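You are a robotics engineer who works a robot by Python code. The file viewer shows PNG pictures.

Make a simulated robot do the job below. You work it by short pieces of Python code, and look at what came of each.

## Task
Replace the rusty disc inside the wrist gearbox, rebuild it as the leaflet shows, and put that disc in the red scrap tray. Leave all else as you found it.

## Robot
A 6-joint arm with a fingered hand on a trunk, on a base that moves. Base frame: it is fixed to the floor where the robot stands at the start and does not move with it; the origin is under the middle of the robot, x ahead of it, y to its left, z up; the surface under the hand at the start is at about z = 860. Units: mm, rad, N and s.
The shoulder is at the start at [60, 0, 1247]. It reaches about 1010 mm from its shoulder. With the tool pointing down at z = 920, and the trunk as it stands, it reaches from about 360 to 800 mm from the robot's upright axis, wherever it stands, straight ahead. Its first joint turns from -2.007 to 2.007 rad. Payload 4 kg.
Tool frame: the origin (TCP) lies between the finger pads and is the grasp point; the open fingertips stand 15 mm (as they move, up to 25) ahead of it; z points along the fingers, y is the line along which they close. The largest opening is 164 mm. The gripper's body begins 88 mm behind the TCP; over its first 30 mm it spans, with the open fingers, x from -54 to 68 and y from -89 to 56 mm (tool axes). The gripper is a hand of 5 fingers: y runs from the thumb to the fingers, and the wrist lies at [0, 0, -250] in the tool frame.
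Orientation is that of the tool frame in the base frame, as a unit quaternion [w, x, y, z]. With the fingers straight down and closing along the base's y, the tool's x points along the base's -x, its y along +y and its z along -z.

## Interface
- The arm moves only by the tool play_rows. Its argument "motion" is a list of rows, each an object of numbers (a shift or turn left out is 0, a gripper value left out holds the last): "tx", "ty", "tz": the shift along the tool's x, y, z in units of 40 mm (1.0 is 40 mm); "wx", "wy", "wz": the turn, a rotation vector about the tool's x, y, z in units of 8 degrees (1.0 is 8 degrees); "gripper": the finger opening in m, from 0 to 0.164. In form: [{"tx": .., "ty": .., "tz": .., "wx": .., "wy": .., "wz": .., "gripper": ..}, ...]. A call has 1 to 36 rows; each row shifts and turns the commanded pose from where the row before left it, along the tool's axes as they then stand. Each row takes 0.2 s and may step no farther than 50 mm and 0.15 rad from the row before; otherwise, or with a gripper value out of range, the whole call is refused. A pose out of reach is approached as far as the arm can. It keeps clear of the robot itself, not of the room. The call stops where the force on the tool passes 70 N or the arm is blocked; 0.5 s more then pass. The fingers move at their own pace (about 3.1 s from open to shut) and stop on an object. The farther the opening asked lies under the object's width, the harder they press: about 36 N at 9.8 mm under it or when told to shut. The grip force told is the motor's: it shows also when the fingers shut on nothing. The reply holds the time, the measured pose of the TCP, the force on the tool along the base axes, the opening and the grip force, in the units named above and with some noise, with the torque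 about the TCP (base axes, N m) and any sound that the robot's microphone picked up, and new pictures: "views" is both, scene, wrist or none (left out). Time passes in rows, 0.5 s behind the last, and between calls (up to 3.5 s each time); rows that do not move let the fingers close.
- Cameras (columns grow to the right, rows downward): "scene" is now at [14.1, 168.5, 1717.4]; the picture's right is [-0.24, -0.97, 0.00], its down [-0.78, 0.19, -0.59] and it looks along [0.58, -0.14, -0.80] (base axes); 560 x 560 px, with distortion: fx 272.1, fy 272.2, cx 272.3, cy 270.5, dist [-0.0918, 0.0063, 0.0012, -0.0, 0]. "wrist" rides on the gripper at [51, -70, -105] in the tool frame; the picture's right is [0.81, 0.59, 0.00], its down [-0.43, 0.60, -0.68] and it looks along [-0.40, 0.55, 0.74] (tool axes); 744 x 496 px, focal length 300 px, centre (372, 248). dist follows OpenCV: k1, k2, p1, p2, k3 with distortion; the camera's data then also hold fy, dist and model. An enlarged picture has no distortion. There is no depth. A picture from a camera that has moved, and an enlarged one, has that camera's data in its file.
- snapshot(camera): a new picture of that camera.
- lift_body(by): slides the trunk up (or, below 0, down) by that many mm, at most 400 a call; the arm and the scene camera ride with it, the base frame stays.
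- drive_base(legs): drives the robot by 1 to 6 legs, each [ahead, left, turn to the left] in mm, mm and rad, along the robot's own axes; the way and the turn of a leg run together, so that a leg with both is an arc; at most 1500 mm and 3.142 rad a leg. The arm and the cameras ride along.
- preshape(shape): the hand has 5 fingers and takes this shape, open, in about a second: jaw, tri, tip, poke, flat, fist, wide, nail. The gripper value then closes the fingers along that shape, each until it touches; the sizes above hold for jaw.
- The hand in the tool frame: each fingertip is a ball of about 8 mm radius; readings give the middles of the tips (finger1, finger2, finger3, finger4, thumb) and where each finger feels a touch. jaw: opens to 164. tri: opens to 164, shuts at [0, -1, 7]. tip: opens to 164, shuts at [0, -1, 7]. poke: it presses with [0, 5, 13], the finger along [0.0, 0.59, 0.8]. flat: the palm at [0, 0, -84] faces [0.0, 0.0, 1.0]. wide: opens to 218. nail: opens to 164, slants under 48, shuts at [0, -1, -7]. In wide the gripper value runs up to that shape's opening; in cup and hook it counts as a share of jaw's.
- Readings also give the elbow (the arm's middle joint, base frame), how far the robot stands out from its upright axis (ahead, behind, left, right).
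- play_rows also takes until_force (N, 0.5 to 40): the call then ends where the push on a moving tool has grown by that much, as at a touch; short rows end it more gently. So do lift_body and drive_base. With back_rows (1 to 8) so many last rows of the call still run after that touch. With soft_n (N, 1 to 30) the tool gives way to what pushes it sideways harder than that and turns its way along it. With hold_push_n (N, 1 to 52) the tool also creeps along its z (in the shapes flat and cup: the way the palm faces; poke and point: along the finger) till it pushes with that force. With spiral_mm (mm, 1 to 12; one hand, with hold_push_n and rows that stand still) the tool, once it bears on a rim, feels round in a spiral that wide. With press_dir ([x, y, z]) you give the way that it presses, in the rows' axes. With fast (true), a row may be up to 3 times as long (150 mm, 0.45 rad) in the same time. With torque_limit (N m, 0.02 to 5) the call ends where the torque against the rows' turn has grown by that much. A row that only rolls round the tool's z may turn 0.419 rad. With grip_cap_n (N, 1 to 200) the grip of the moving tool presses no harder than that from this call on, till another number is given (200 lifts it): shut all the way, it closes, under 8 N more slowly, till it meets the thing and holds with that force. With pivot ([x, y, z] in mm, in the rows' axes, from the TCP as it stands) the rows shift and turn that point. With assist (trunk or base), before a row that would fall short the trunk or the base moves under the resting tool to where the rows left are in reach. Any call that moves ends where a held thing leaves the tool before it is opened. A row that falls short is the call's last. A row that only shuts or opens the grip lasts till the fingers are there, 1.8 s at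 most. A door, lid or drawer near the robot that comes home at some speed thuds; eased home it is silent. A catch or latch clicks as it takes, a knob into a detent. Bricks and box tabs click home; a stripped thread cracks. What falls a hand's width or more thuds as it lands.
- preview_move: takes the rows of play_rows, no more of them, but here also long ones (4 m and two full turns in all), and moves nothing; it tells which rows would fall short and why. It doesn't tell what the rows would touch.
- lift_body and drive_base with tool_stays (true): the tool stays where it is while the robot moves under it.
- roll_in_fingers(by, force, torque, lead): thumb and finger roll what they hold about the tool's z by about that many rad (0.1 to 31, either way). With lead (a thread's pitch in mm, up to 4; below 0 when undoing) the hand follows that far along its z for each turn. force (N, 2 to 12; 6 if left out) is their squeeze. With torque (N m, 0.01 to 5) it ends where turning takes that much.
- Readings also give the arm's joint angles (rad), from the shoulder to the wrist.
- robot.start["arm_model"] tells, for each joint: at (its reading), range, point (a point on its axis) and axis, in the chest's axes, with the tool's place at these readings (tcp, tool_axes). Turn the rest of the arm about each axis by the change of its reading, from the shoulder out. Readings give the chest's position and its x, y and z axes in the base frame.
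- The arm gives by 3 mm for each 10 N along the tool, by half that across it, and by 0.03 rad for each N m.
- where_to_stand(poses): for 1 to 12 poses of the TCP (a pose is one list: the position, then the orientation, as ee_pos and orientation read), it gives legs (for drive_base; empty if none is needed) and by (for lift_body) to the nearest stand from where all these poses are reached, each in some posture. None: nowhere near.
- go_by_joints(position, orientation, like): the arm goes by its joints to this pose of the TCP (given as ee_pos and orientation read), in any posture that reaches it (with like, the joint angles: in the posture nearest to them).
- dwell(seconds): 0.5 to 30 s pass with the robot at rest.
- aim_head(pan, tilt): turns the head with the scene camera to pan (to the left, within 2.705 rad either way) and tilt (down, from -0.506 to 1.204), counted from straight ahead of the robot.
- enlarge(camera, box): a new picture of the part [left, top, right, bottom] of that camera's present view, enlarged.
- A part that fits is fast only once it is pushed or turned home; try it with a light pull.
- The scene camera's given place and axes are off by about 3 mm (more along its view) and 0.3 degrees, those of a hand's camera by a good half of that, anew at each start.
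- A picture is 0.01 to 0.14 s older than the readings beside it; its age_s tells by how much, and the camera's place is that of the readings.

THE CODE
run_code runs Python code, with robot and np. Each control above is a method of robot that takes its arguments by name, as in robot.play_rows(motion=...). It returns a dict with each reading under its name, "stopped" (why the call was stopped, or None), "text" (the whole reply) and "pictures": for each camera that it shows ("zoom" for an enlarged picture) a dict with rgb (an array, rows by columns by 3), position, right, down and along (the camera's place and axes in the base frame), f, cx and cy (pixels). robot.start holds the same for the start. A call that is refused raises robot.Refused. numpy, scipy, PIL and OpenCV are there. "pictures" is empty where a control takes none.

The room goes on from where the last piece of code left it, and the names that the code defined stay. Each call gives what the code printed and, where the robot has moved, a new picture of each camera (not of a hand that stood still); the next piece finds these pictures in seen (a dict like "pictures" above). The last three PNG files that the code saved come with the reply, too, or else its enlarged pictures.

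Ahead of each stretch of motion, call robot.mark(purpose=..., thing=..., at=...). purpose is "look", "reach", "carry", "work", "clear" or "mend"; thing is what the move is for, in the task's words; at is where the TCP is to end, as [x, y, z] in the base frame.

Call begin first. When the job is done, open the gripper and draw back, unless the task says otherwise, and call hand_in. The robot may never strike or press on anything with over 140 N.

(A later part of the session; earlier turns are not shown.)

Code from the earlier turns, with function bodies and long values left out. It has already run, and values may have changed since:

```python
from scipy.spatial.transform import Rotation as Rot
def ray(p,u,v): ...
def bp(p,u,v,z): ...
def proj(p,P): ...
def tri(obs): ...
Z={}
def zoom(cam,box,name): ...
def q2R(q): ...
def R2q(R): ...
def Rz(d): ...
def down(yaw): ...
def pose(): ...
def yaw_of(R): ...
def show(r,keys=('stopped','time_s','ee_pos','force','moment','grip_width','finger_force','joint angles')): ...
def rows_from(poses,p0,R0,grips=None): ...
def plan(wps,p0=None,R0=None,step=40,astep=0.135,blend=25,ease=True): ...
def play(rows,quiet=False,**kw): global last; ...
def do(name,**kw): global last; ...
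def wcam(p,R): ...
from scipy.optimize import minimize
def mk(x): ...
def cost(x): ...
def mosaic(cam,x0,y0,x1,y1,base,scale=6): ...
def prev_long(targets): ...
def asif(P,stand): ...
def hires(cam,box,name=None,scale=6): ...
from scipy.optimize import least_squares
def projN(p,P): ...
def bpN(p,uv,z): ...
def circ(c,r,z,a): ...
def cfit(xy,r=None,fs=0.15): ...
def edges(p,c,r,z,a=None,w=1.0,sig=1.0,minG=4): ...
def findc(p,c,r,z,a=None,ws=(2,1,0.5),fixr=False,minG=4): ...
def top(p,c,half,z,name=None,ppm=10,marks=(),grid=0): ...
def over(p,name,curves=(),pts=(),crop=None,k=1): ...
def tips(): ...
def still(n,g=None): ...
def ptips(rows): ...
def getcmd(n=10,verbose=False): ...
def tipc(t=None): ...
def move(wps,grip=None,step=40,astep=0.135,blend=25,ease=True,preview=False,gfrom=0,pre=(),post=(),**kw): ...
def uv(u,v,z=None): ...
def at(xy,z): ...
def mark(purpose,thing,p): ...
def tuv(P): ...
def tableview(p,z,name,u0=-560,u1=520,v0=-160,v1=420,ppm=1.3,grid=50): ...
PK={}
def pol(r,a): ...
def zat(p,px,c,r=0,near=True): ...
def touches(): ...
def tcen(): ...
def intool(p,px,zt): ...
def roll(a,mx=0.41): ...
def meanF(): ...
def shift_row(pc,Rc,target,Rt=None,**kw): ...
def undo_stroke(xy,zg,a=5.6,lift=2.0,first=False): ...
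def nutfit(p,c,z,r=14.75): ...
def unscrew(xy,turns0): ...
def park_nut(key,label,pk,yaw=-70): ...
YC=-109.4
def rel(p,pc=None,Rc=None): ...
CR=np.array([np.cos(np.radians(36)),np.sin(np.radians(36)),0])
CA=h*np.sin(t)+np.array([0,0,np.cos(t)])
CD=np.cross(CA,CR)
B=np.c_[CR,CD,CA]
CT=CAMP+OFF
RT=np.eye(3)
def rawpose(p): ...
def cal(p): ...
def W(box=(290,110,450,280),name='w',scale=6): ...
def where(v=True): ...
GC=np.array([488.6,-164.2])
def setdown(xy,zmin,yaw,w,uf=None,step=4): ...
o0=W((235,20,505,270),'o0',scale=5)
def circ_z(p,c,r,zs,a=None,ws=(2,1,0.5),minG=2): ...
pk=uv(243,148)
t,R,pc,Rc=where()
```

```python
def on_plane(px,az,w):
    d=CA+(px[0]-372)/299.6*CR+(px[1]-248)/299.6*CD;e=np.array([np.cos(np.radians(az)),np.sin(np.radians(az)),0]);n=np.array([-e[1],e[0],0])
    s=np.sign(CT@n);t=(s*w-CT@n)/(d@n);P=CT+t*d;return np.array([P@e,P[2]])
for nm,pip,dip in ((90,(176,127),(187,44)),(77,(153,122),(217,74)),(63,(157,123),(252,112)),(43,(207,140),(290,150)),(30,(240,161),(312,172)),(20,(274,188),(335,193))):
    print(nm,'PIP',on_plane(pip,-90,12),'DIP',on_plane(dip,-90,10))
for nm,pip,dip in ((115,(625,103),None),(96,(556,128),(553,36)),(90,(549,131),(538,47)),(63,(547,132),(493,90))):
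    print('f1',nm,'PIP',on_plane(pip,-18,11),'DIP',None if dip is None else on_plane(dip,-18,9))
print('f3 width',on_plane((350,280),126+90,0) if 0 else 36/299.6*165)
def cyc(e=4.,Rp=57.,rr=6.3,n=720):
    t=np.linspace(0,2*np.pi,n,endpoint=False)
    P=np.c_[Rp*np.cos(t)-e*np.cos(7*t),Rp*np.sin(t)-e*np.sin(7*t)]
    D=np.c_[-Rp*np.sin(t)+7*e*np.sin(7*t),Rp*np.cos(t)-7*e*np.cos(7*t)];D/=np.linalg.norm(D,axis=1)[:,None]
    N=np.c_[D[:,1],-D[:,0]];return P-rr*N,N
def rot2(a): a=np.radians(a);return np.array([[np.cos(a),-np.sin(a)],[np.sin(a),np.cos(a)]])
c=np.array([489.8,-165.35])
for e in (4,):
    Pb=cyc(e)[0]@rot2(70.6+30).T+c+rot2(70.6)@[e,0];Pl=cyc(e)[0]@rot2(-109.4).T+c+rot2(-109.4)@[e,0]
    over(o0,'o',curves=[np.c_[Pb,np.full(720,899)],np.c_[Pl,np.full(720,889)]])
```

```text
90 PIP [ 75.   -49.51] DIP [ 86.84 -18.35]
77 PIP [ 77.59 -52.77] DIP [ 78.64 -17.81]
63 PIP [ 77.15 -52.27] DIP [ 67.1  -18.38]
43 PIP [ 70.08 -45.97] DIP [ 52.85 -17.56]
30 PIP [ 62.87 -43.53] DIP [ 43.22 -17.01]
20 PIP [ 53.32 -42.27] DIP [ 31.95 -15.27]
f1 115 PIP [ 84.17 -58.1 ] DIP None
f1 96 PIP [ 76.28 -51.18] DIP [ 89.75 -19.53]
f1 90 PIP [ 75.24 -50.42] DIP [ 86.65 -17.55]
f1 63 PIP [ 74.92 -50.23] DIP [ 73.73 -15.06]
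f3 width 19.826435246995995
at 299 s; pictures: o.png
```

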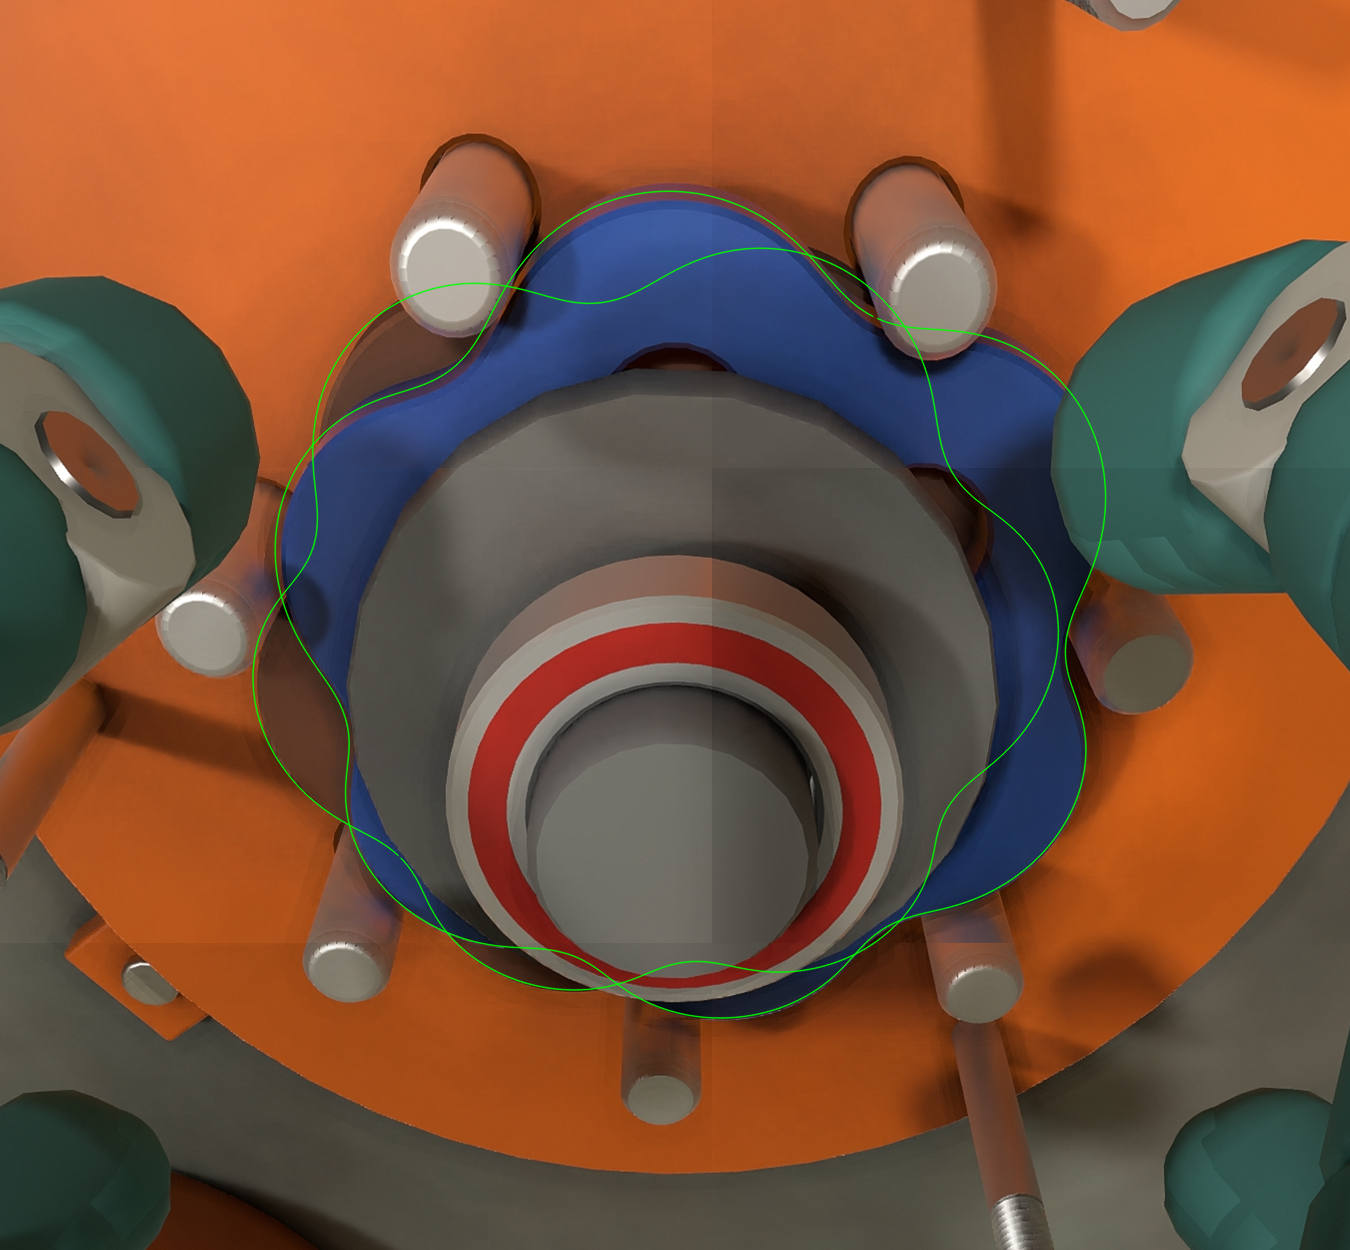

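```python
from scipy.spatial import cKDTree
PINS=np.array([rot2(-109.4+360/7*k)@[57,0] for k in range(7)]);STUDS=np.array([rot2(-19.4+120*k)@[85,0] for k in range(3)])
TR=[20,30,43,63,77,90,96,115]
DIPr=[32,43,53,69,79,87,90,103];DIPz=[-15,-17,-17.5,-17.5,-18,-18,-19.5,-31];PIPr=[53,63,70,76,77,75.5,76.3,84];PIPz=[-42,-43.5,-46,-51,-52,-50,-51,-58];TIPz=[6.5,6.5,6.5,6.5,7,7,4,-10]
def fing(r):
    f=lambda a:np.interp(r,TR,a)
    K=np.array([[r,f(TIPz),9.5],[f(DIPr),f(DIPz),10.5],[f(PIPr),f(PIPz),13],[44,-90,12]])
    s=np.linspace(0,1,6)[:,None];return np.vstack([K[i]+s*(K[i+1]-K[i]) for i in range(3)])
def clear(o,az,r,ztcp):
    F=fing(r);xy=o+F[:,:1]*rot2(az)[:,0];z=ztcp-F[:,1]
    dp=np.linalg.norm(xy[:,None]-PINS[None],axis=2)-6;dp=np.hypot(np.maximum(dp,0),np.maximum(z-912,0)[:,None])+np.minimum(dp,0)-F[:,2:3]
    ds=np.linalg.norm(xy[:,None]-STUDS[None],axis=2)-4;ds=np.hypot(np.maximum(ds,0),np.maximum(z-944,0)[:,None])+np.minimum(ds,0)-F[:,2:3]
    return dp.min(),ds.min()
DISC={'blue':(rot2(70.6)@[4,0],70.6+30,901.5),'low':(rot2(-109.4)@[4,0],-109.4,895.3)}
def evalg(kind,T,o):
    c,ph,zt=DISC[kind];P,N=cyc(4,57,6.6-6.3,360);P=P@rot2(ph).T+c;N=N@rot2(ph).T
    rs=[];ang=[]
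    for az in (T,T+144,T-144):
        e=rot2(az)[:,0];n=rot2(az)[:,1];d=P-o;l=d@n;m=np.where((d@e>0)&(np.sign(l)!=np.sign(np.roll(l,-1))))[0][0]
        rs.append(d[m]@e);ang.append(np.degrees(np.arctan2(N[m]@n,N[m]@e)))
    ro=max(rs)+7;cl=[]
    for az,r in zip((T,T+144,T-144),rs):
        for rr in (r-1,(r+ro)/2,ro): cl.append(clear(o,az,rr,zt))
    for az in (T+72,T-72):
        for rr in (94,104,115): cl.append(clear(o,az,rr,zt))
    return np.array(rs),np.array(ang),np.min(cl,0)
for kind in DISC:
    out=[]
    for T in np.arange(-180,180,10.):
        def f(x):
            rs,ang,cl=evalg(kind,x[0],x[1:]);return -min(cl.min(),5)+0.35*np.ptp(rs)+0.1*np.abs(ang).max()
        s=minimize(f,np.r_[T,DISC[kind][0]],method='Nelder-Mead',options=dict(maxfev=150,initial_simplex=np.r_[T,DISC[kind][0]]+np.array([[0,0,0],[4,0,0],[0,3,0],[0,0,3]])))
        out.append((s.fun,s.x))
    out.sort(key=lambda a:a[0]);sel=[]
    for fv,x in out:
        if all(abs((x[0]-y+180)%360-180)>8 for y in sel):
            sel.append(x[0]);print(kind,round(fv,2),x,*evalg(kind,x[0],x[1:]))
            if len(sel)>6: break
```

```text
blue -2.95 [-81.91   0.88   7.94] [57.28 56.7  57.28] [18.43 -6.27 -3.49] [5.   6.05]
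blue -1.94 [-138.88    6.16    7.92] [59.06 55.37 55.37] [-0.52 -0.47 -0.57] [3.29 3.29]
blue 0.64 [-31.38  -2.27   3.15] [61.09 57.54 56.55] [ 13.48 -13.53  -8.8 ] [2.3  2.61]
blue 4.15 [139.41  -3.68  15.77] [48.67 65.47 65.47] [-2.87 -2.81  3.33] [ 2.06 13.11]
blue 4.63 [166.4    5.15   2.76] [58.43 57.41 56.72] [-25.99   3.18   5.88] [-1.44 -1.44]
blue 5.1 [ 3.32 12.55 12.13] [48.67 64.   66.69] [ 4.31 -7.81  6.01] [1.99 9.49]
blue 5.53 [122.9   -3.36   2.97] [58.53 58.12 58.12] [-1.21  7.06 22.24] [-3.17 -2.22]
low 2.53 [-33.67  -3.52   0.01] [62.73 55.43 55.43] [-14.59  10.81  14.82] [1.51 1.94]
low 3.1 [15.4  -3.77 -6.41] [56.09 59.26 56.14] [-20.72   4.18   9.74] [0.08 0.09]
low 4.49 [117.51   1.06  -3.63] [59.38 58.13 58.13] [ 14.6  -17.46  -7.68] [-2.31 -2.31]
low 5.55 [156.65  -6.31  -7.76] [57.56 57.51 58.45] [3.95 8.8  7.07] [-4.34 -4.34]
low 6.25 [-80.24   5.35  -4.83] [58.12 55.57 58.08] [ 9.75 10.92 -9.89] [-4.27 -4.27]
low 6.34 [64.76  2.61 -2.98] [53.89 63.28 60.6 ] [ 19.08 -11.53   5.78] [-1.15 -1.15]
low 6.63 [-180.1    -0.04   -3.38] [58.54 57.26 59.1 ] [ 19.63 -17.37  -7.15] [-4.02 -4.02]
at 299 s; pictures: none, as the robot has not moved
```

```python
def evalg2(kind,T,o,op=5):
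    c,ph,zt=DISC[kind];P,N=cyc(4,57,6.6-6.3,720);P=P@rot2(ph).T+c;N=N@rot2(ph).T
    rs=[];ang=[];C=[];Ns=[]
    for az in (T,T+144,T-144):
        e=rot2(az)[:,0];n=rot2(az)[:,1];d=P-o;l=d@n;m=np.where((d@e>0)&(np.sign(l)!=np.sign(np.roll(l,-1))))[0][0]
        rs.append(d[m]@e);ang.append(np.degrees(np.arctan2(N[m]@n,N[m]@e)))
    ro=max(rs)+op;cl=[]
    for az,r in zip((T,T+144,T-144),rs):
        cl.append(np.min([clear(o,az,rr,zt) for rr in (r-1,(r+ro)/2,ro)],0))
    for az in (T+72,T-72):
        cl.append(np.min([clear(o,az,rr,zt) for rr in (94,104,115)],0))
    return np.array(rs),np.array(ang),np.array(cl)
out=[]
for T in np.arange(-180,180,10.):
  for o0_ in ([0,0],):
    def f(x):
        rs,ang,cl=evalg2('low',x[0],x[1:]);return -min(cl[:,0].min(),cl[:,1].min()+1,5)+0.12*np.ptp(rs)+0.06*np.abs(ang).max()
    st=np.r_[T,DISC['low'][0]-5*rot2(T)[:,0]]
    s=minimize(f,st,method='Nelder-Mead',options=dict(maxfev=200,initial_simplex=st+np.array([[0,0,0],[4,0,0],[0,4,0],[0,0,4]])))
    out.append((s.fun,s.x))
out.sort(key=lambda a:a[0]);sel=[]
for fv,x in out:
    if all(abs((x[0]-y+180)%360-180)>8 for y in sel):
        sel.append(x[0]);rs,ang,cl=evalg2('low',x[0],x[1:]);print(round(fv,2),x,'r',rs,'ang',ang,'pins',cl[:3,0],'studs',cl[:,1])
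        if len(sel)>8: break
for T,o in ((-79.4,DISC['blue'][0]-4.4*rot2(-79.4)[:,0]),(-81,np.array([0.7,8.0]))):
    print(T,o,*evalg2('blue',T,o))
```

```text
-1.53 [-34.58  -8.97   2.32] r [68.01 50.35 50.61] ang [-17.62  20.04  10.69] pins [4.85 4.86 4.87] studs [12.23  4.08 40.74 56.88 20.2 ]
-0.52 [117.99   6.25 -15.48] r [71.76 48.41 46.22] ang [ 17.94  -3.35 -23.58] pins [6.88 5.   5.64] studs [17.35 50.22  4.   10.04 51.4 ]
0.18 [-132.54   10.77    5.5 ] r [74.84 41.32 40.93] ang [ 12.25 -18.46 -17.59] pins [5.3  5.06 6.33] studs [ 6.25 30.41 18.17 28.64 45.5 ]
0.23 [-84.82  -3.84  11.37] r [75.49 40.07 41.92] ang [-9.36 16.15 16.26] pins [8.13 6.85 5.  ] studs [51.17 31.19 22.24  4.   20.9 ]
0.26 [15.95 -1.87 -4.62] r [54.73 60.47 58.3 ] ang [-25.87   0.65  13.41] pins [1.98 1.98 3.2 ] studs [28.26 57.83  1.47  0.98 38.93]
1.03 [168.88  14.83  -1.72] r [75.8  47.36 40.29] ang [ -2.34  -5.09 -29.44] pins [5.   5.   6.67] studs [51.54 13.61 36.85 26.84  4.  ]
1.35 [-100.43    7.28  -20.91] r [43.24 60.61 77.62] ang [ -0.92 -37.05  16.54] pins [5. 5. 5.] studs [50.03 43.29 18.13 12.57  7.75]
2.1 [106.48 -16.77  13.72] r [36.36 67.33 81.38] ang [ 26.92  -9.34 -12.07] pins [6.43 5.   5.  ] studs [ 3.92  5.62 16.74 58.03 47.36]
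2.34 [-64.96  -1.92 -20.36] r [44.9  70.62 66.31] ang [  0.33 -28.87  18.46] pins [2.48 2.48 6.18] studs [57.38 23.26 51.96  1.48  1.48]
-79.4 [0.52 8.1 ] [57.11 56.93 56.95] [ 2.39 -2.91  1.43] [[ 2.73 58.17]
 [ 8.8  31.63]
 [ 2.53 27.99]
 [17.03  9.83]
 [13.53  8.58]]
-81 [0.7 8. ] [57.19 56.86 57.16] [14.5  -4.25 -1.42] [[ 4.26 59.74]
 [ 7.15 33.77]
 [ 4.08 25.94]
 [16.73  7.42]
 [13.28 10.81]]
at 299 s; pictures: none, as the robot has not moved
```

```python
mark('clear','output flange',at(pk,970))
play([{'gripper':0.048},{}],quiet=True)
o7=W((235,60,505,310),'o7',scale=4)
oB=np.array([0.7,8.0]);YB=9.0
mark('reach','blue disc',at(GC+oB,902))
move([(at(pk,975),down(-100)),(at(uv(120,75),990),down(-45)),(at(GC+oB,975),down(YB))],grip=164,gfrom=0.3,blend=20)
do('preshape',shape='tri')
where()
d0_=W((235,20,505,270),'db0',scale=5)
zoom('scene',[272,262,342,332],'d2')
```

```text
{'stopped': None, 'time_s': 304.5, 'ee_pos': [490.0, -154.6, 975.6], 'force': [0.0, 0.8, 0.1], 'moment': [0.0, 0.04, 0.04], 'grip_width': 163.9, 'finger_force': 0.0, 'joint angles': [0.157, 0.396, 0.0, 2.222, 0.002, 0.524, -2.22]} yaw 9.2 zaxis [   0.    0. -100.]
   > joints allow a turn about the tool's z of: [5.236, -0.698]
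{'stopped': None, 'time_s': 305.4, 'ee_pos': [489.6, -154.8, 976.0], 'force': [-0.4, -0.9, -0.6], 'moment': [0.01, 0.01, -0.03], 'grip_width': 163.9, 'finger_force': 0.1, 'joint angles': [0.157, 0.394, 0.0, 2.224, 0.002, 0.524, -2.22]} yaw 9.1 zaxis [   0.    0. -100.]
true [ 488.01 -154.13  976.56] yaw 8.99 tilt [ 0.02 -0.  ] | cmd [ 489.33 -156.1   974.83] yaw 8.91 | true-cmd [-1.32  1.97  1.72]
at 305 s; pictures: scene, wrist, o7.png, db0.png, d2.png
```

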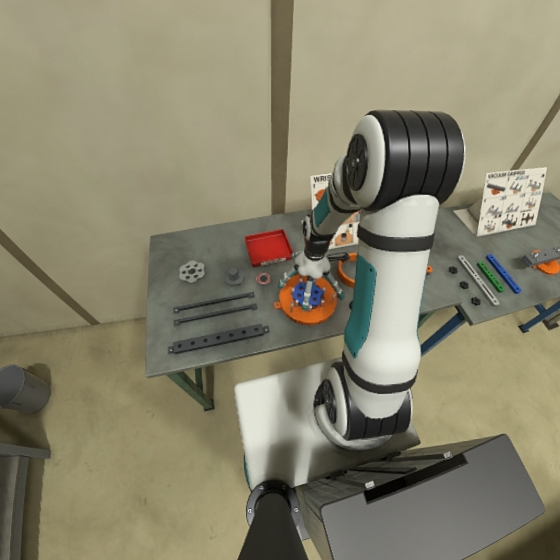

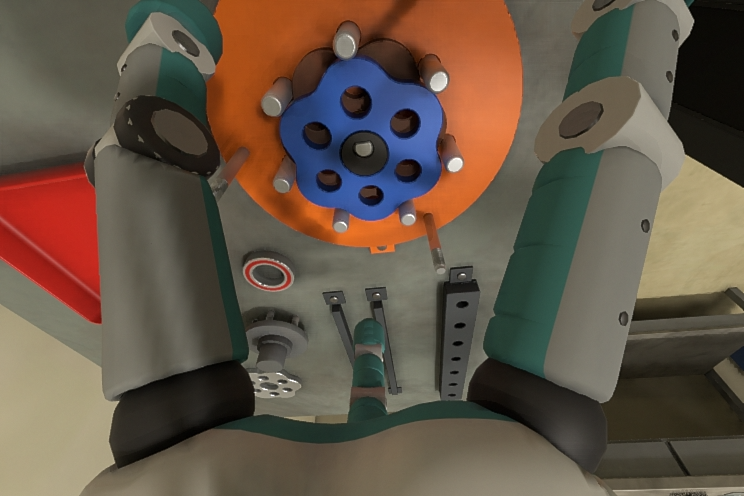

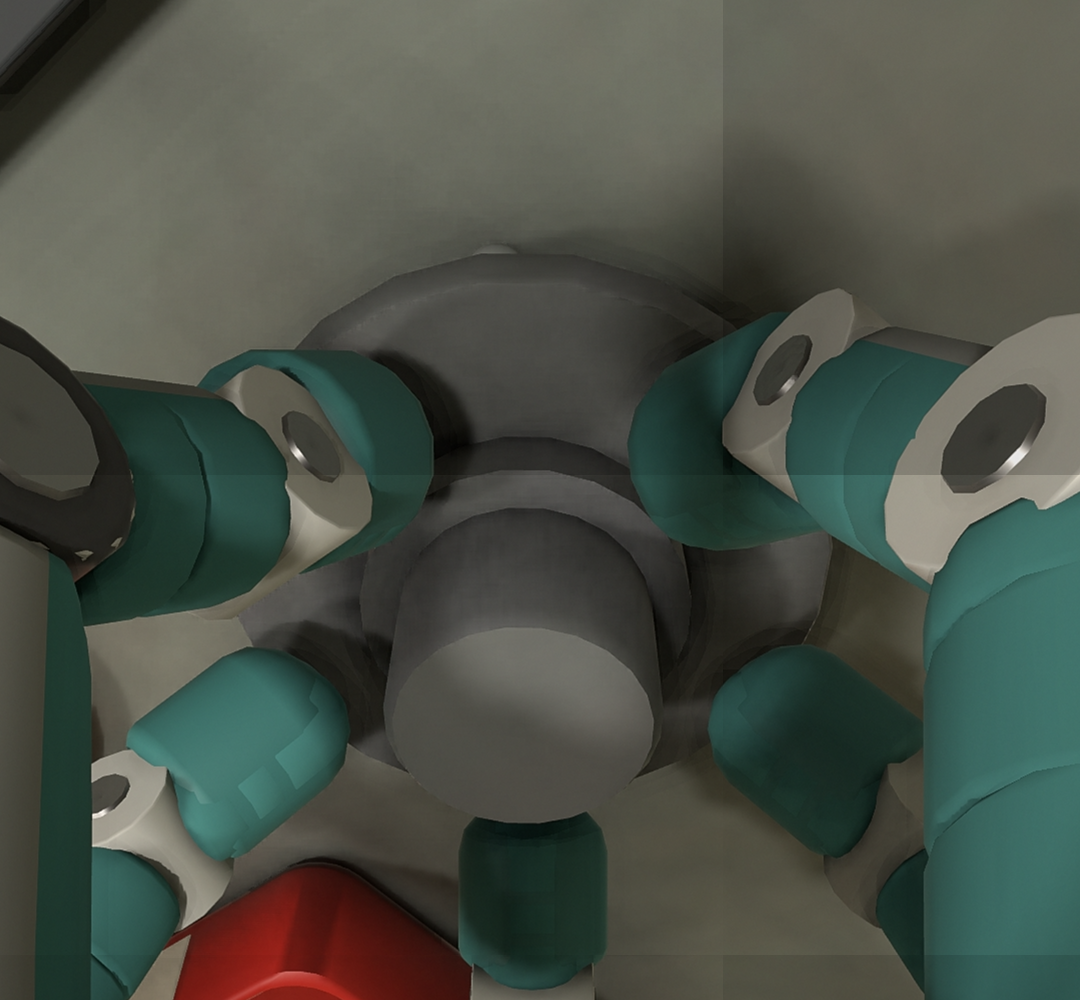

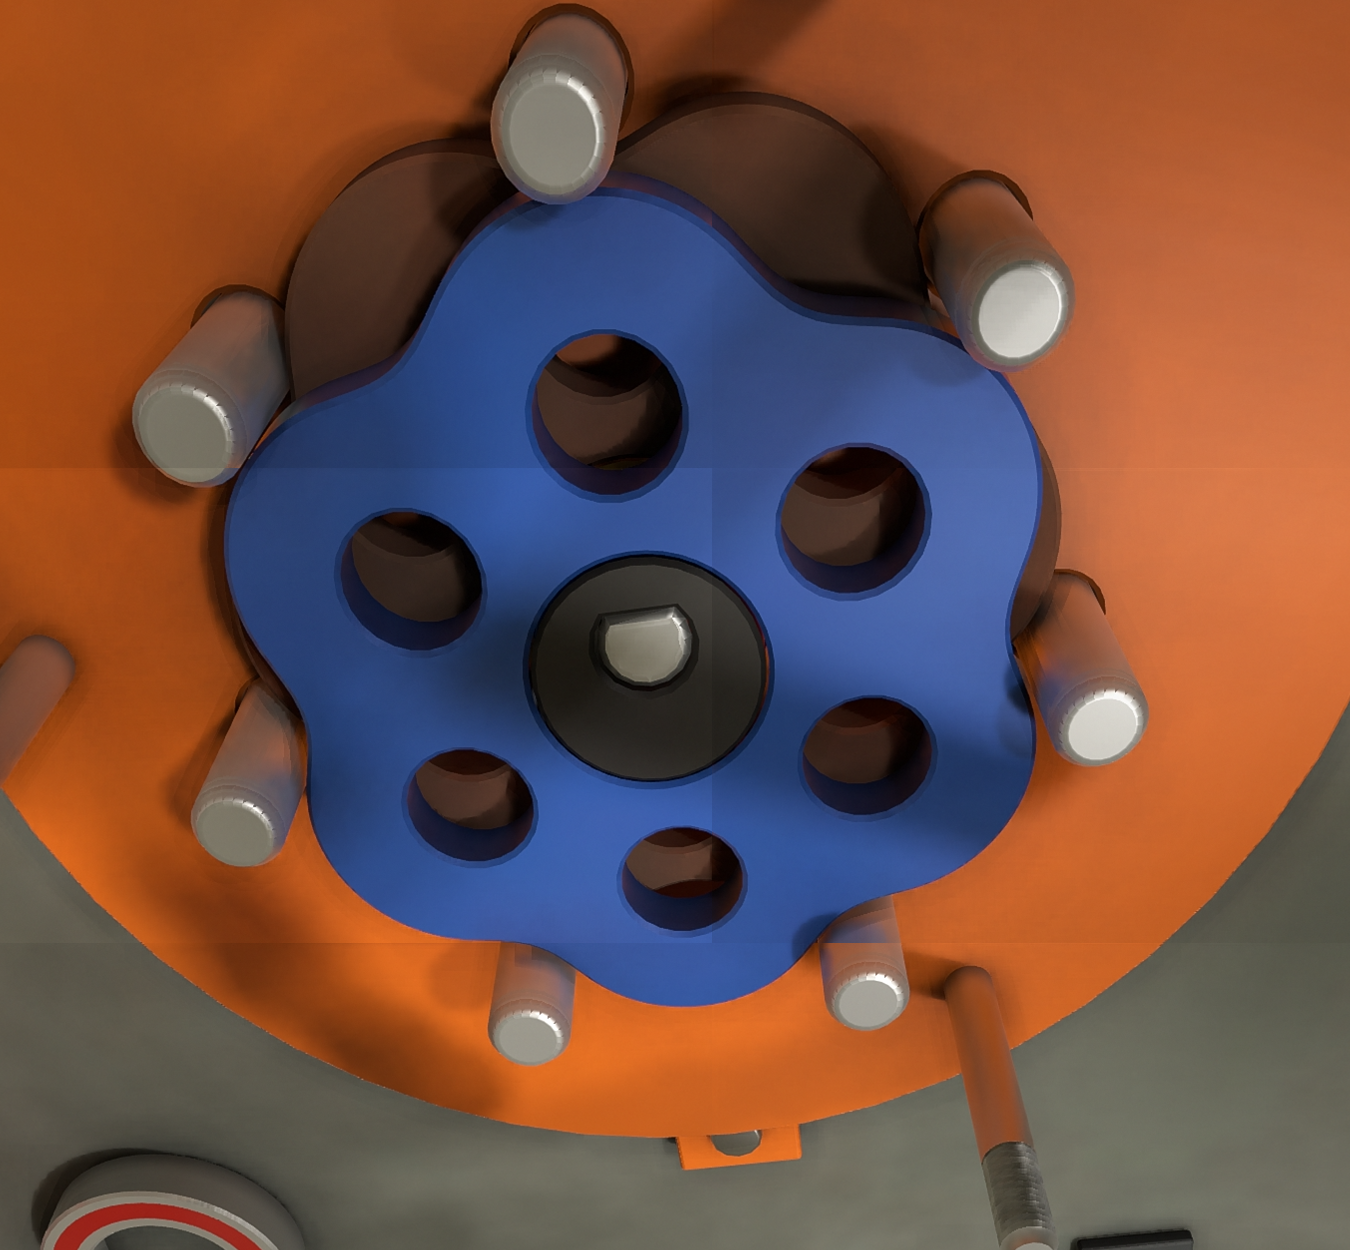

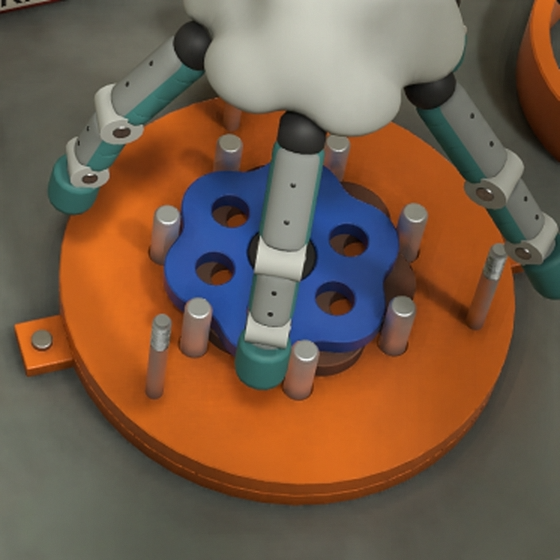

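```python
db0=Z['db0']
def pintops(p,c=GC,z=912,ks=range(7),r=4.7):
    out={}
    for k in ks:
        try:
            x,uvv,q=findc(p,c+PINS[k],r,z,a=np.arange(0,360,6.),ws=(1.6,1.0,0.5),minG=2)
            if q[0]>=28 and q[2]<0.15: out[k]=(x,projN(p,np.r_[x[:2],z]),q)
        except Exception as e: pass
    return out
man={'db0':[(553,131),(1023,310),(1103,728),(866,999),(528,1036),(238,824),(188,429)],
     'r0':[(490,291),(877,306),(1039,603),(913,860),(660,945),(411,844),(298,572)],
     'o0':[(447,267),(940,297),(1143,669),(982,992),(661,1097),(346,969),(204,629)],
     'r1':[(468,362),(890,378),(1040,652),(894,862),(650,927),(408,849),(281,624)]}
OBS=[]
for nm,pp in man.items():
    p=Z[nm];pts=[]
    for q in pp:
        P=bpN(p,q,912);k=int(np.linalg.norm(GC+PINS-P[:2],axis=1).argmin())
        x,uvv,qq=findc(p,P,4.6,912,a=np.arange(0,360,6.),ws=(0.8,0.5,0.4),minG=1.5)
        px=projN(p,np.r_[x[:2],912]);ok=qq[0]>35 and np.linalg.norm(px-q)<4
        OBS.append((nm,k,px if ok else np.array(q,float)));pts.append(uvv)
        print(nm,k,x[:2]-GC-PINS[k],round(x[2],2),qq,ok)
```

```text
db0 0 [-0.35  2.88] 4.61 (51, 53, 0.139) False
db0 6 [-0.86  3.04] 4.2 (60, 60, 0.087) False
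db0 5 [-0.82  2.88] 4.24 (53, 53, 0.096) True
db0 4 [-0.82  2.07] 4.47 (38, 40, 0.186) True
db0 3 [-0.69  2.85] 5.1 (56, 56, 0.12) True
db0 2 [-0.72  2.84] 5.09 (55, 55, 0.091) False
db0 1 [-0.71  3.02] 5.15 (56, 57, 0.134) False
r0 5 [0.47 0.72] 4.54 (48, 57, 0.143) True
r0 4 [0.89 0.63] 4.96 (60, 60, 0.093) False
r0 3 [0.64 0.32] 5.0 (54, 56, 0.094) False
r0 2 [0.39 0.53] 5.04 (57, 57, 0.087) True
r0 1 [0.56 0.51] 4.92 (54, 55, 0.06) True
r0 0 [0.56 0.65] 4.99 (59, 59, 0.078) True
r0 6 [0.73 0.71] 4.92 (51, 51, 0.061) False
o0 5 [ 1.28 -1.09] 4.54 (55, 55, 0.128) False
o0 4 [ 2.47 -1.63] 4.86 (48, 52, 0.14) False
o0 3 [ 1.87 -1.47] 4.91 (52, 52, 0.092) False
o0 2 [ 1.66 -1.61] 5.03 (54, 54, 0.125) True
o0 1 [ 1.67 -1.72] 4.92 (52, 53, 0.078) True
o0 0 [ 1.52 -1.72] 5.02 (56, 57, 0.108) False
o0 6 [ 1.3  -1.08] 4.65 (51, 53, 0.126) True
r1 5 [ 1.01 -1.46] 5.14 (55, 55, 0.123) True
r1 4 [ 0.92 -1.45] 5.09 (54, 54, 0.123) False
r1 3 [ 0.66 -1.36] 4.99 (55, 58, 0.128) True
r1 2 [ 0.69 -1.53] 4.91 (58, 58, 0.049) True
r1 1 [ 0.44 -1.42] 5.19 (54, 56, 0.152) True
r1 0 [ 0.66 -1.45] 5.13 (54, 57, 0.15) True
r1 6 [ 0.64 -1.4 ] 5.0 (59, 59, 0.12) False
at 305 s; pictures: none, as the robot has not moved
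```

```python
def setpose(p,t,R):
    q=dict(p);Bm=R@RT@B;q.update(position=t+R@CT,right=Bm[:,0],down=Bm[:,1],along=Bm[:,2],true=(t,R));return q
def pnp(p,X,px,sp=3.0,sr=0.002,sy=0.003):
    t0,R0=p['true'];X=np.array(X,float);px=np.array(px,float);k=p['f']/np.median((X-p['position'])@p['along'])
    def mkp(x): return t0+x[:3],Rot.from_rotvec(x[3:]/100).as_matrix()@R0
    def f(x): return np.r_[((projN(setpose(p,*mkp(x)),X)-px)/k/0.15).ravel(),x[:3]/sp,x[3:5]/100/sr,x[5]/100/sy]
    s=least_squares(f,np.zeros(6),loss='soft_l1');t,R=mkp(s.x)
    return setpose(p,t,R),s.fun[:-6].std()*0.15
def pinfix(p,guess=None,v=True,ks=range(7)):
    """camera and tool pose relative to the pins"""
    q=p
    for it in range(2):
        X=[];px=[]
        for k in ks:
            best=None
            for off in ([(0,0)] if it else [(0,0),(1.5,0),(-1.5,0),(0,1.5),(0,-1.5)]):
                try:
                    x,uvv,qq=findc(q,GC+PINS[k]+off,5.0,912,a=np.arange(0,360,6.),ws=(1.0,0.6,0.4) if not it else (0.6,0.4),minG=1.5)
                    if qq[0]>=36 and 4.0<x[2]<5.4 and np.linalg.norm(x[:2]-GC-PINS[k])<(4.5 if not it else 1) and (best is None or qq[0]/(qq[2]+.1)>best[0]): best=(qq[0]/(qq[2]+.1),x)
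                except Exception: pass
            if best: X.append(np.r_[GC+PINS[k],912]);px.append(projN(q,np.r_[best[1][:2],912]))
        q,rms=pnp(p,X,px)
    t,R=q['true']
    if v: print('pinfix n=%d rms %.2f'%(len(X),rms),t,'yaw %.2f'%yaw_of(R),'tilt',R[:2,2]*100,'moved',t-p['true'][0])
    return q
for nm in man:
    X=[np.r_[GC+PINS[k],912] for n,k,_ in OBS if n==nm];px=[q for n,k,q in OBS if n==nm]
    Z[nm+'f'],rms=pnp(Z[nm],X,px);t,R=Z[nm+'f']['true'];print(nm,t,'yaw %.2f'%yaw_of(R),R[:2,2]*100,'rms %.2f'%rms,Z[nm]['true'][0],Z[nm]['tcp'][0])
pf=pinfix(db0);p=Z['db0f']
for z in (898,899.5,901):
    x,_,q=findc(p,bpN(p,(649,668),z),15.2,z,ws=(1,0.5,0.3));print('centre',z,x[:2]-GC,x[2],q)
print('shaft',zat(p,(646,648),GC))
hs=[(607,415),(853,521),(868,757),(682,881),(470,808),(411,581)]
for h in hs:
    x,_,q=findc(p,bpN(p,h,899.5),9.7,899.5,ws=(0.8,0.4,0.3),minG=1);print(x[:2]-GC,x[2],q)
hc=bpN(p,(682,881),899.5)
print('wall',zat(p,(682,930),hc,9.2,near=False),zat(p,(682,895),hc,9.2,near=False))
hc=bpN(p,(607,415),899.5)
print('wall',zat(p,(610,494),hc,9.2,near=False),zat(p,(610,470),hc,9.2,near=False))
print('base',circ_z(p,GC,102.9,880,ws=(3,2,1,.5)))
print('pin foot',zat(p,(571,65),GC+PINS[0]),zat(p,(976,228),GC+PINS[6]))
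```

```text
db0 [ 488.88 -157.03  977.26] yaw 9.18 [ 0.12 -0.02] rms 0.24 [ 488.01 -154.13  976.56] [ 489.6 -154.8  976. ]
r0 [ 489.05 -163.46  978.3 ] yaw -109.59 [-0.22  0.29] rms 0.23 [ 489.45 -162.51  978.27] [ 488.8 -164.3  977.9]
o0 [ 487.62 -164.12  974.92] yaw -109.44 [-0.19  0.05] rms 0.21 [ 488.94 -165.13  975.19] [ 488.5 -164.2  974.7]
r1 [ 486.58 -163.98  912.56] yaw -109.39 [-0.5  0.3] rms 0.24 [ 487.29 -165.21  912.48] [ 487.5 -163.3  913.5]
pinfix n=7 rms 0.17 [ 488.42 -157.06  977.06] yaw 8.85 tilt [ 0.04 -0.07] moved [ 0.41 -2.92  0.5 ]
centre 898 [2.11 4.68] 15.69547707057244 (118, 118, 0.036)
centre 899.5 [1.75 4.06] 15.56845958693909 (118, 118, 0.035)
centre 901 [1.39 3.45] 15.441498651008445 (118, 118, 0.035)
shaft (np.float64(901.4999999999532), np.float64(0.07121117798615513))
[ -8.45 -25.64] 9.456580912115484 (120, 120, 0.023)
[-29.23  -1.71] 9.446094394328904 (120, 120, 0.024)
[-18.86  28.3 ] 9.443410303921768 (100, 100, 0.093)
[12.42 34.5 ] 9.355898449463075 (106, 106, 0.093)
[33.29 10.56] 9.331474183176951 (106, 106, 0.102)
[ 22.74 -19.6 ] 9.471506892330263 (112, 112, 0.029)
wall 898.4499999999559 889.0999999999644
wall 898.5499999999558 890.2999999999633
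base (np.float64(880.82), array([ 489.07, -164.48,  102.9 ]), (48, 48, 0.082))
pin foot (np.float64(872.9999999999791), np.float64(0.8337514842943952)) (np.float64(876.4999999999759), np.float64(0.4966346871612144))
at 305 s; pictures: none, as the robot has not moved
```

```python
def tilted(yaw,deg): return down(yaw)@Rot.from_euler('x',deg,degrees=True).as_matrix()
print(tilted(9,1.5)@[0,-57,6.5],tilted(9,1.5)@[33,46,6.5])
def pnp(p,X,px,sp=(3,3,0.5),sr=0.0015,sy=0.003,zc=None):
    t0,R0=p['true'];X=np.array(X,float);px=np.array(px,float);k=p['f']/np.median((X-p['position'])@p['along'])
    t0=t0.copy();t0[2]=(t0[2]+p['tcp'][0][2])/2 if zc is None else zc
    def mkp(x): return t0+x[:3],Rot.from_rotvec(x[3:]/100).as_matrix()@R0
    def f(x): return np.r_[((projN(setpose(p,*mkp(x)),X)-px)/k/0.2).ravel(),x[:3]/np.array(sp),x[3:5]/100/sr,x[5]/100/sy]
    s=least_squares(f,np.zeros(6));t,R=mkp(s.x)
    return setpose(p,t,R),s.fun[:-6].std()*0.2
RB=tilted(YB,1.5)
move([(at(GC+oB,932),RB)],grip=112,step=12,post=still(2))
t,R,pc,Rc=where();print(tips())
db1=W((215,20,525,300),'db1',scale=4);pf=pinfix(db1);print('want',GC+oB)
```

```text
[  8.94 -56.45  -5.01] [-39.76  40.09  -7.7 ]
{'stopped': None, 'time_s': 307.2, 'ee_pos': [488.7, -155.6, 933.5], 'force': [-0.7, 0.1, -0.6], 'moment': [0.04, 0.0, 0.0], 'grip_width': 112.2, 'finger_force': 0.0, 'joint angles': [0.147, 0.503, 0.0, 2.218, -0.047, 0.408, -2.162]} yaw 8.9 zaxis [   0.2   -2.2 -100. ]
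   > mean force: [0.3, -0.43, -0.2]
   > joints allow a turn about the tool's z of: [5.061, -0.873]
true [ 488.46 -155.57  932.97] yaw 9.02 tilt [ 0.01 -2.22] | cmd [ 489.45 -156.12  932.19] yaw 9.05 | true-cmd [-0.98  0.55  0.79]
[[ 112.8  -36.6  -11. ]
 [  36.8   51.     6.7]
 [ -37.2   51.6    5.4]
 [-113.2  -35.4  -11.1]
 [  -0.4  -63.9    7.1]]
pinfix n=6 rms 0.14 [ 488.2  -157.26  932.68] yaw 8.73 tilt [ 0.04 -2.2 ] moved [-0.27 -1.69 -0.29]
want [ 489.3 -156.2]
at 307 s; pictures: scene, wrist, db1.png
```

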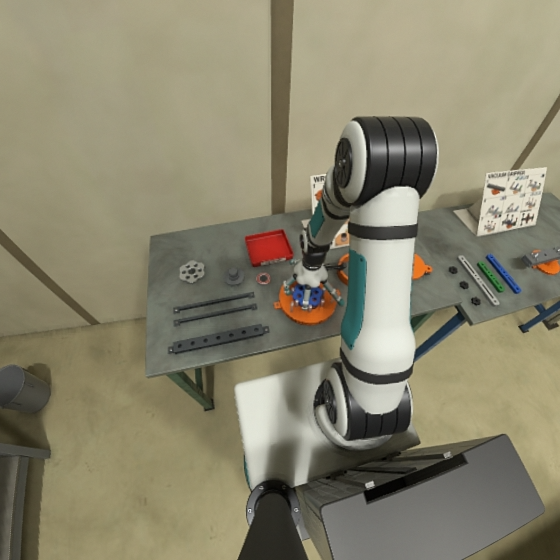

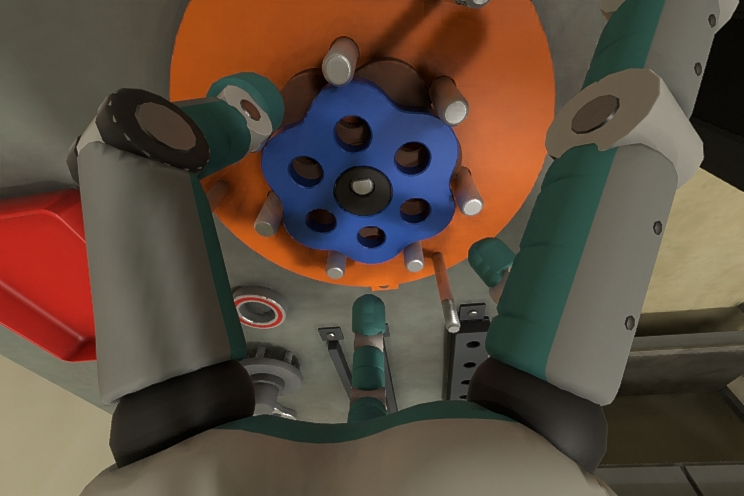

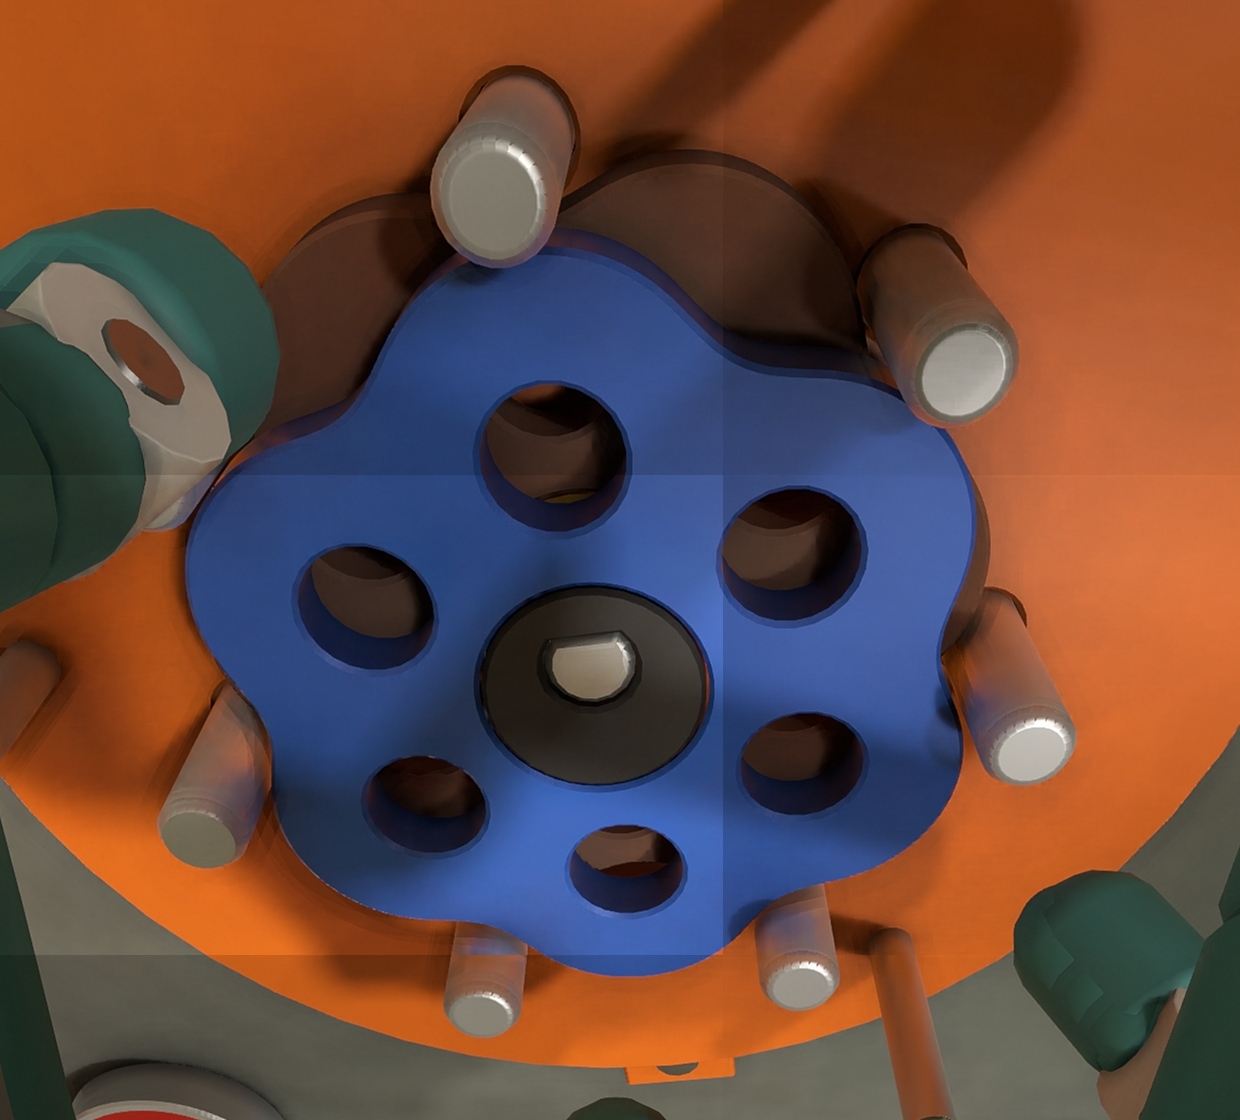

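```python
tB=GC+oB+[0.6,0.5]
move([(at(tB,907),RB)],step=10,until_force=3,post=still(2))
print(touches())
move([(at(tB,902.5),RB)],step=2,post=still(2))
print(tips(),touches());where()
db2=W((190,20,550,330),'db2',scale=4)
zoom('scene',[272,262,342,332],'d2')
```

```text
{'stopped': None, 'time_s': 308.8, 'ee_pos': [489.6, -156.5, 907.5], 'force': [0.0, -0.3, 0.0], 'moment': [-0.03, -0.03, 0.0], 'grip_width': 112.3, 'finger_force': 0.1, 'joint angles': [0.147, 0.574, 0.0, 2.204, -0.056, 0.353, -2.155]} yaw 9.1 zaxis [   0.2   -2.2 -100. ]
   > mean force: [-0.12, 0.32, -0.01]
   > joints allow a turn about the tool's z of: [5.061, -0.873]
[None, None, None, None, None]
{'stopped': None, 'time_s': 310.1, 'ee_pos': [489.3, -155.5, 903.6], 'force': [0.2, -0.3, 1.3], 'moment': [-0.1, 0.02, -0.02], 'grip_width': 112.2, 'finger_force': 0.1, 'joint angles': [0.143, 0.585, 0.0, 2.201, -0.065, 0.342, -2.143]} yaw 8.8 zaxis [   0.2   -2.6 -100. ]
   > mean force: [0.2, -0.21, 1.84]
   > touch: [-, -, -, -, [-0.2, -62.8, 12.8]]
   > joints allow a turn about the tool's z of: [5.061, -0.873]
[[ 112.8  -36.6  -11. ]
 [  36.8   51.     6.7]
 [ -37.2   51.6    5.4]
 [-113.2  -35.4  -11.1]
 [  -0.4  -63.9    7.1]] [None, None, None, None, [-0.2, -62.8, 12.8]]
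true [ 489.85 -154.93  902.97] yaw 8.90 tilt [ 0.14 -2.3 ] | cmd [ 489.71 -155.52  902.38] yaw 9.00 | true-cmd [0.14 0.59 0.59]
at 310 s; pictures: scene, wrist, db2.png, d2.png
```

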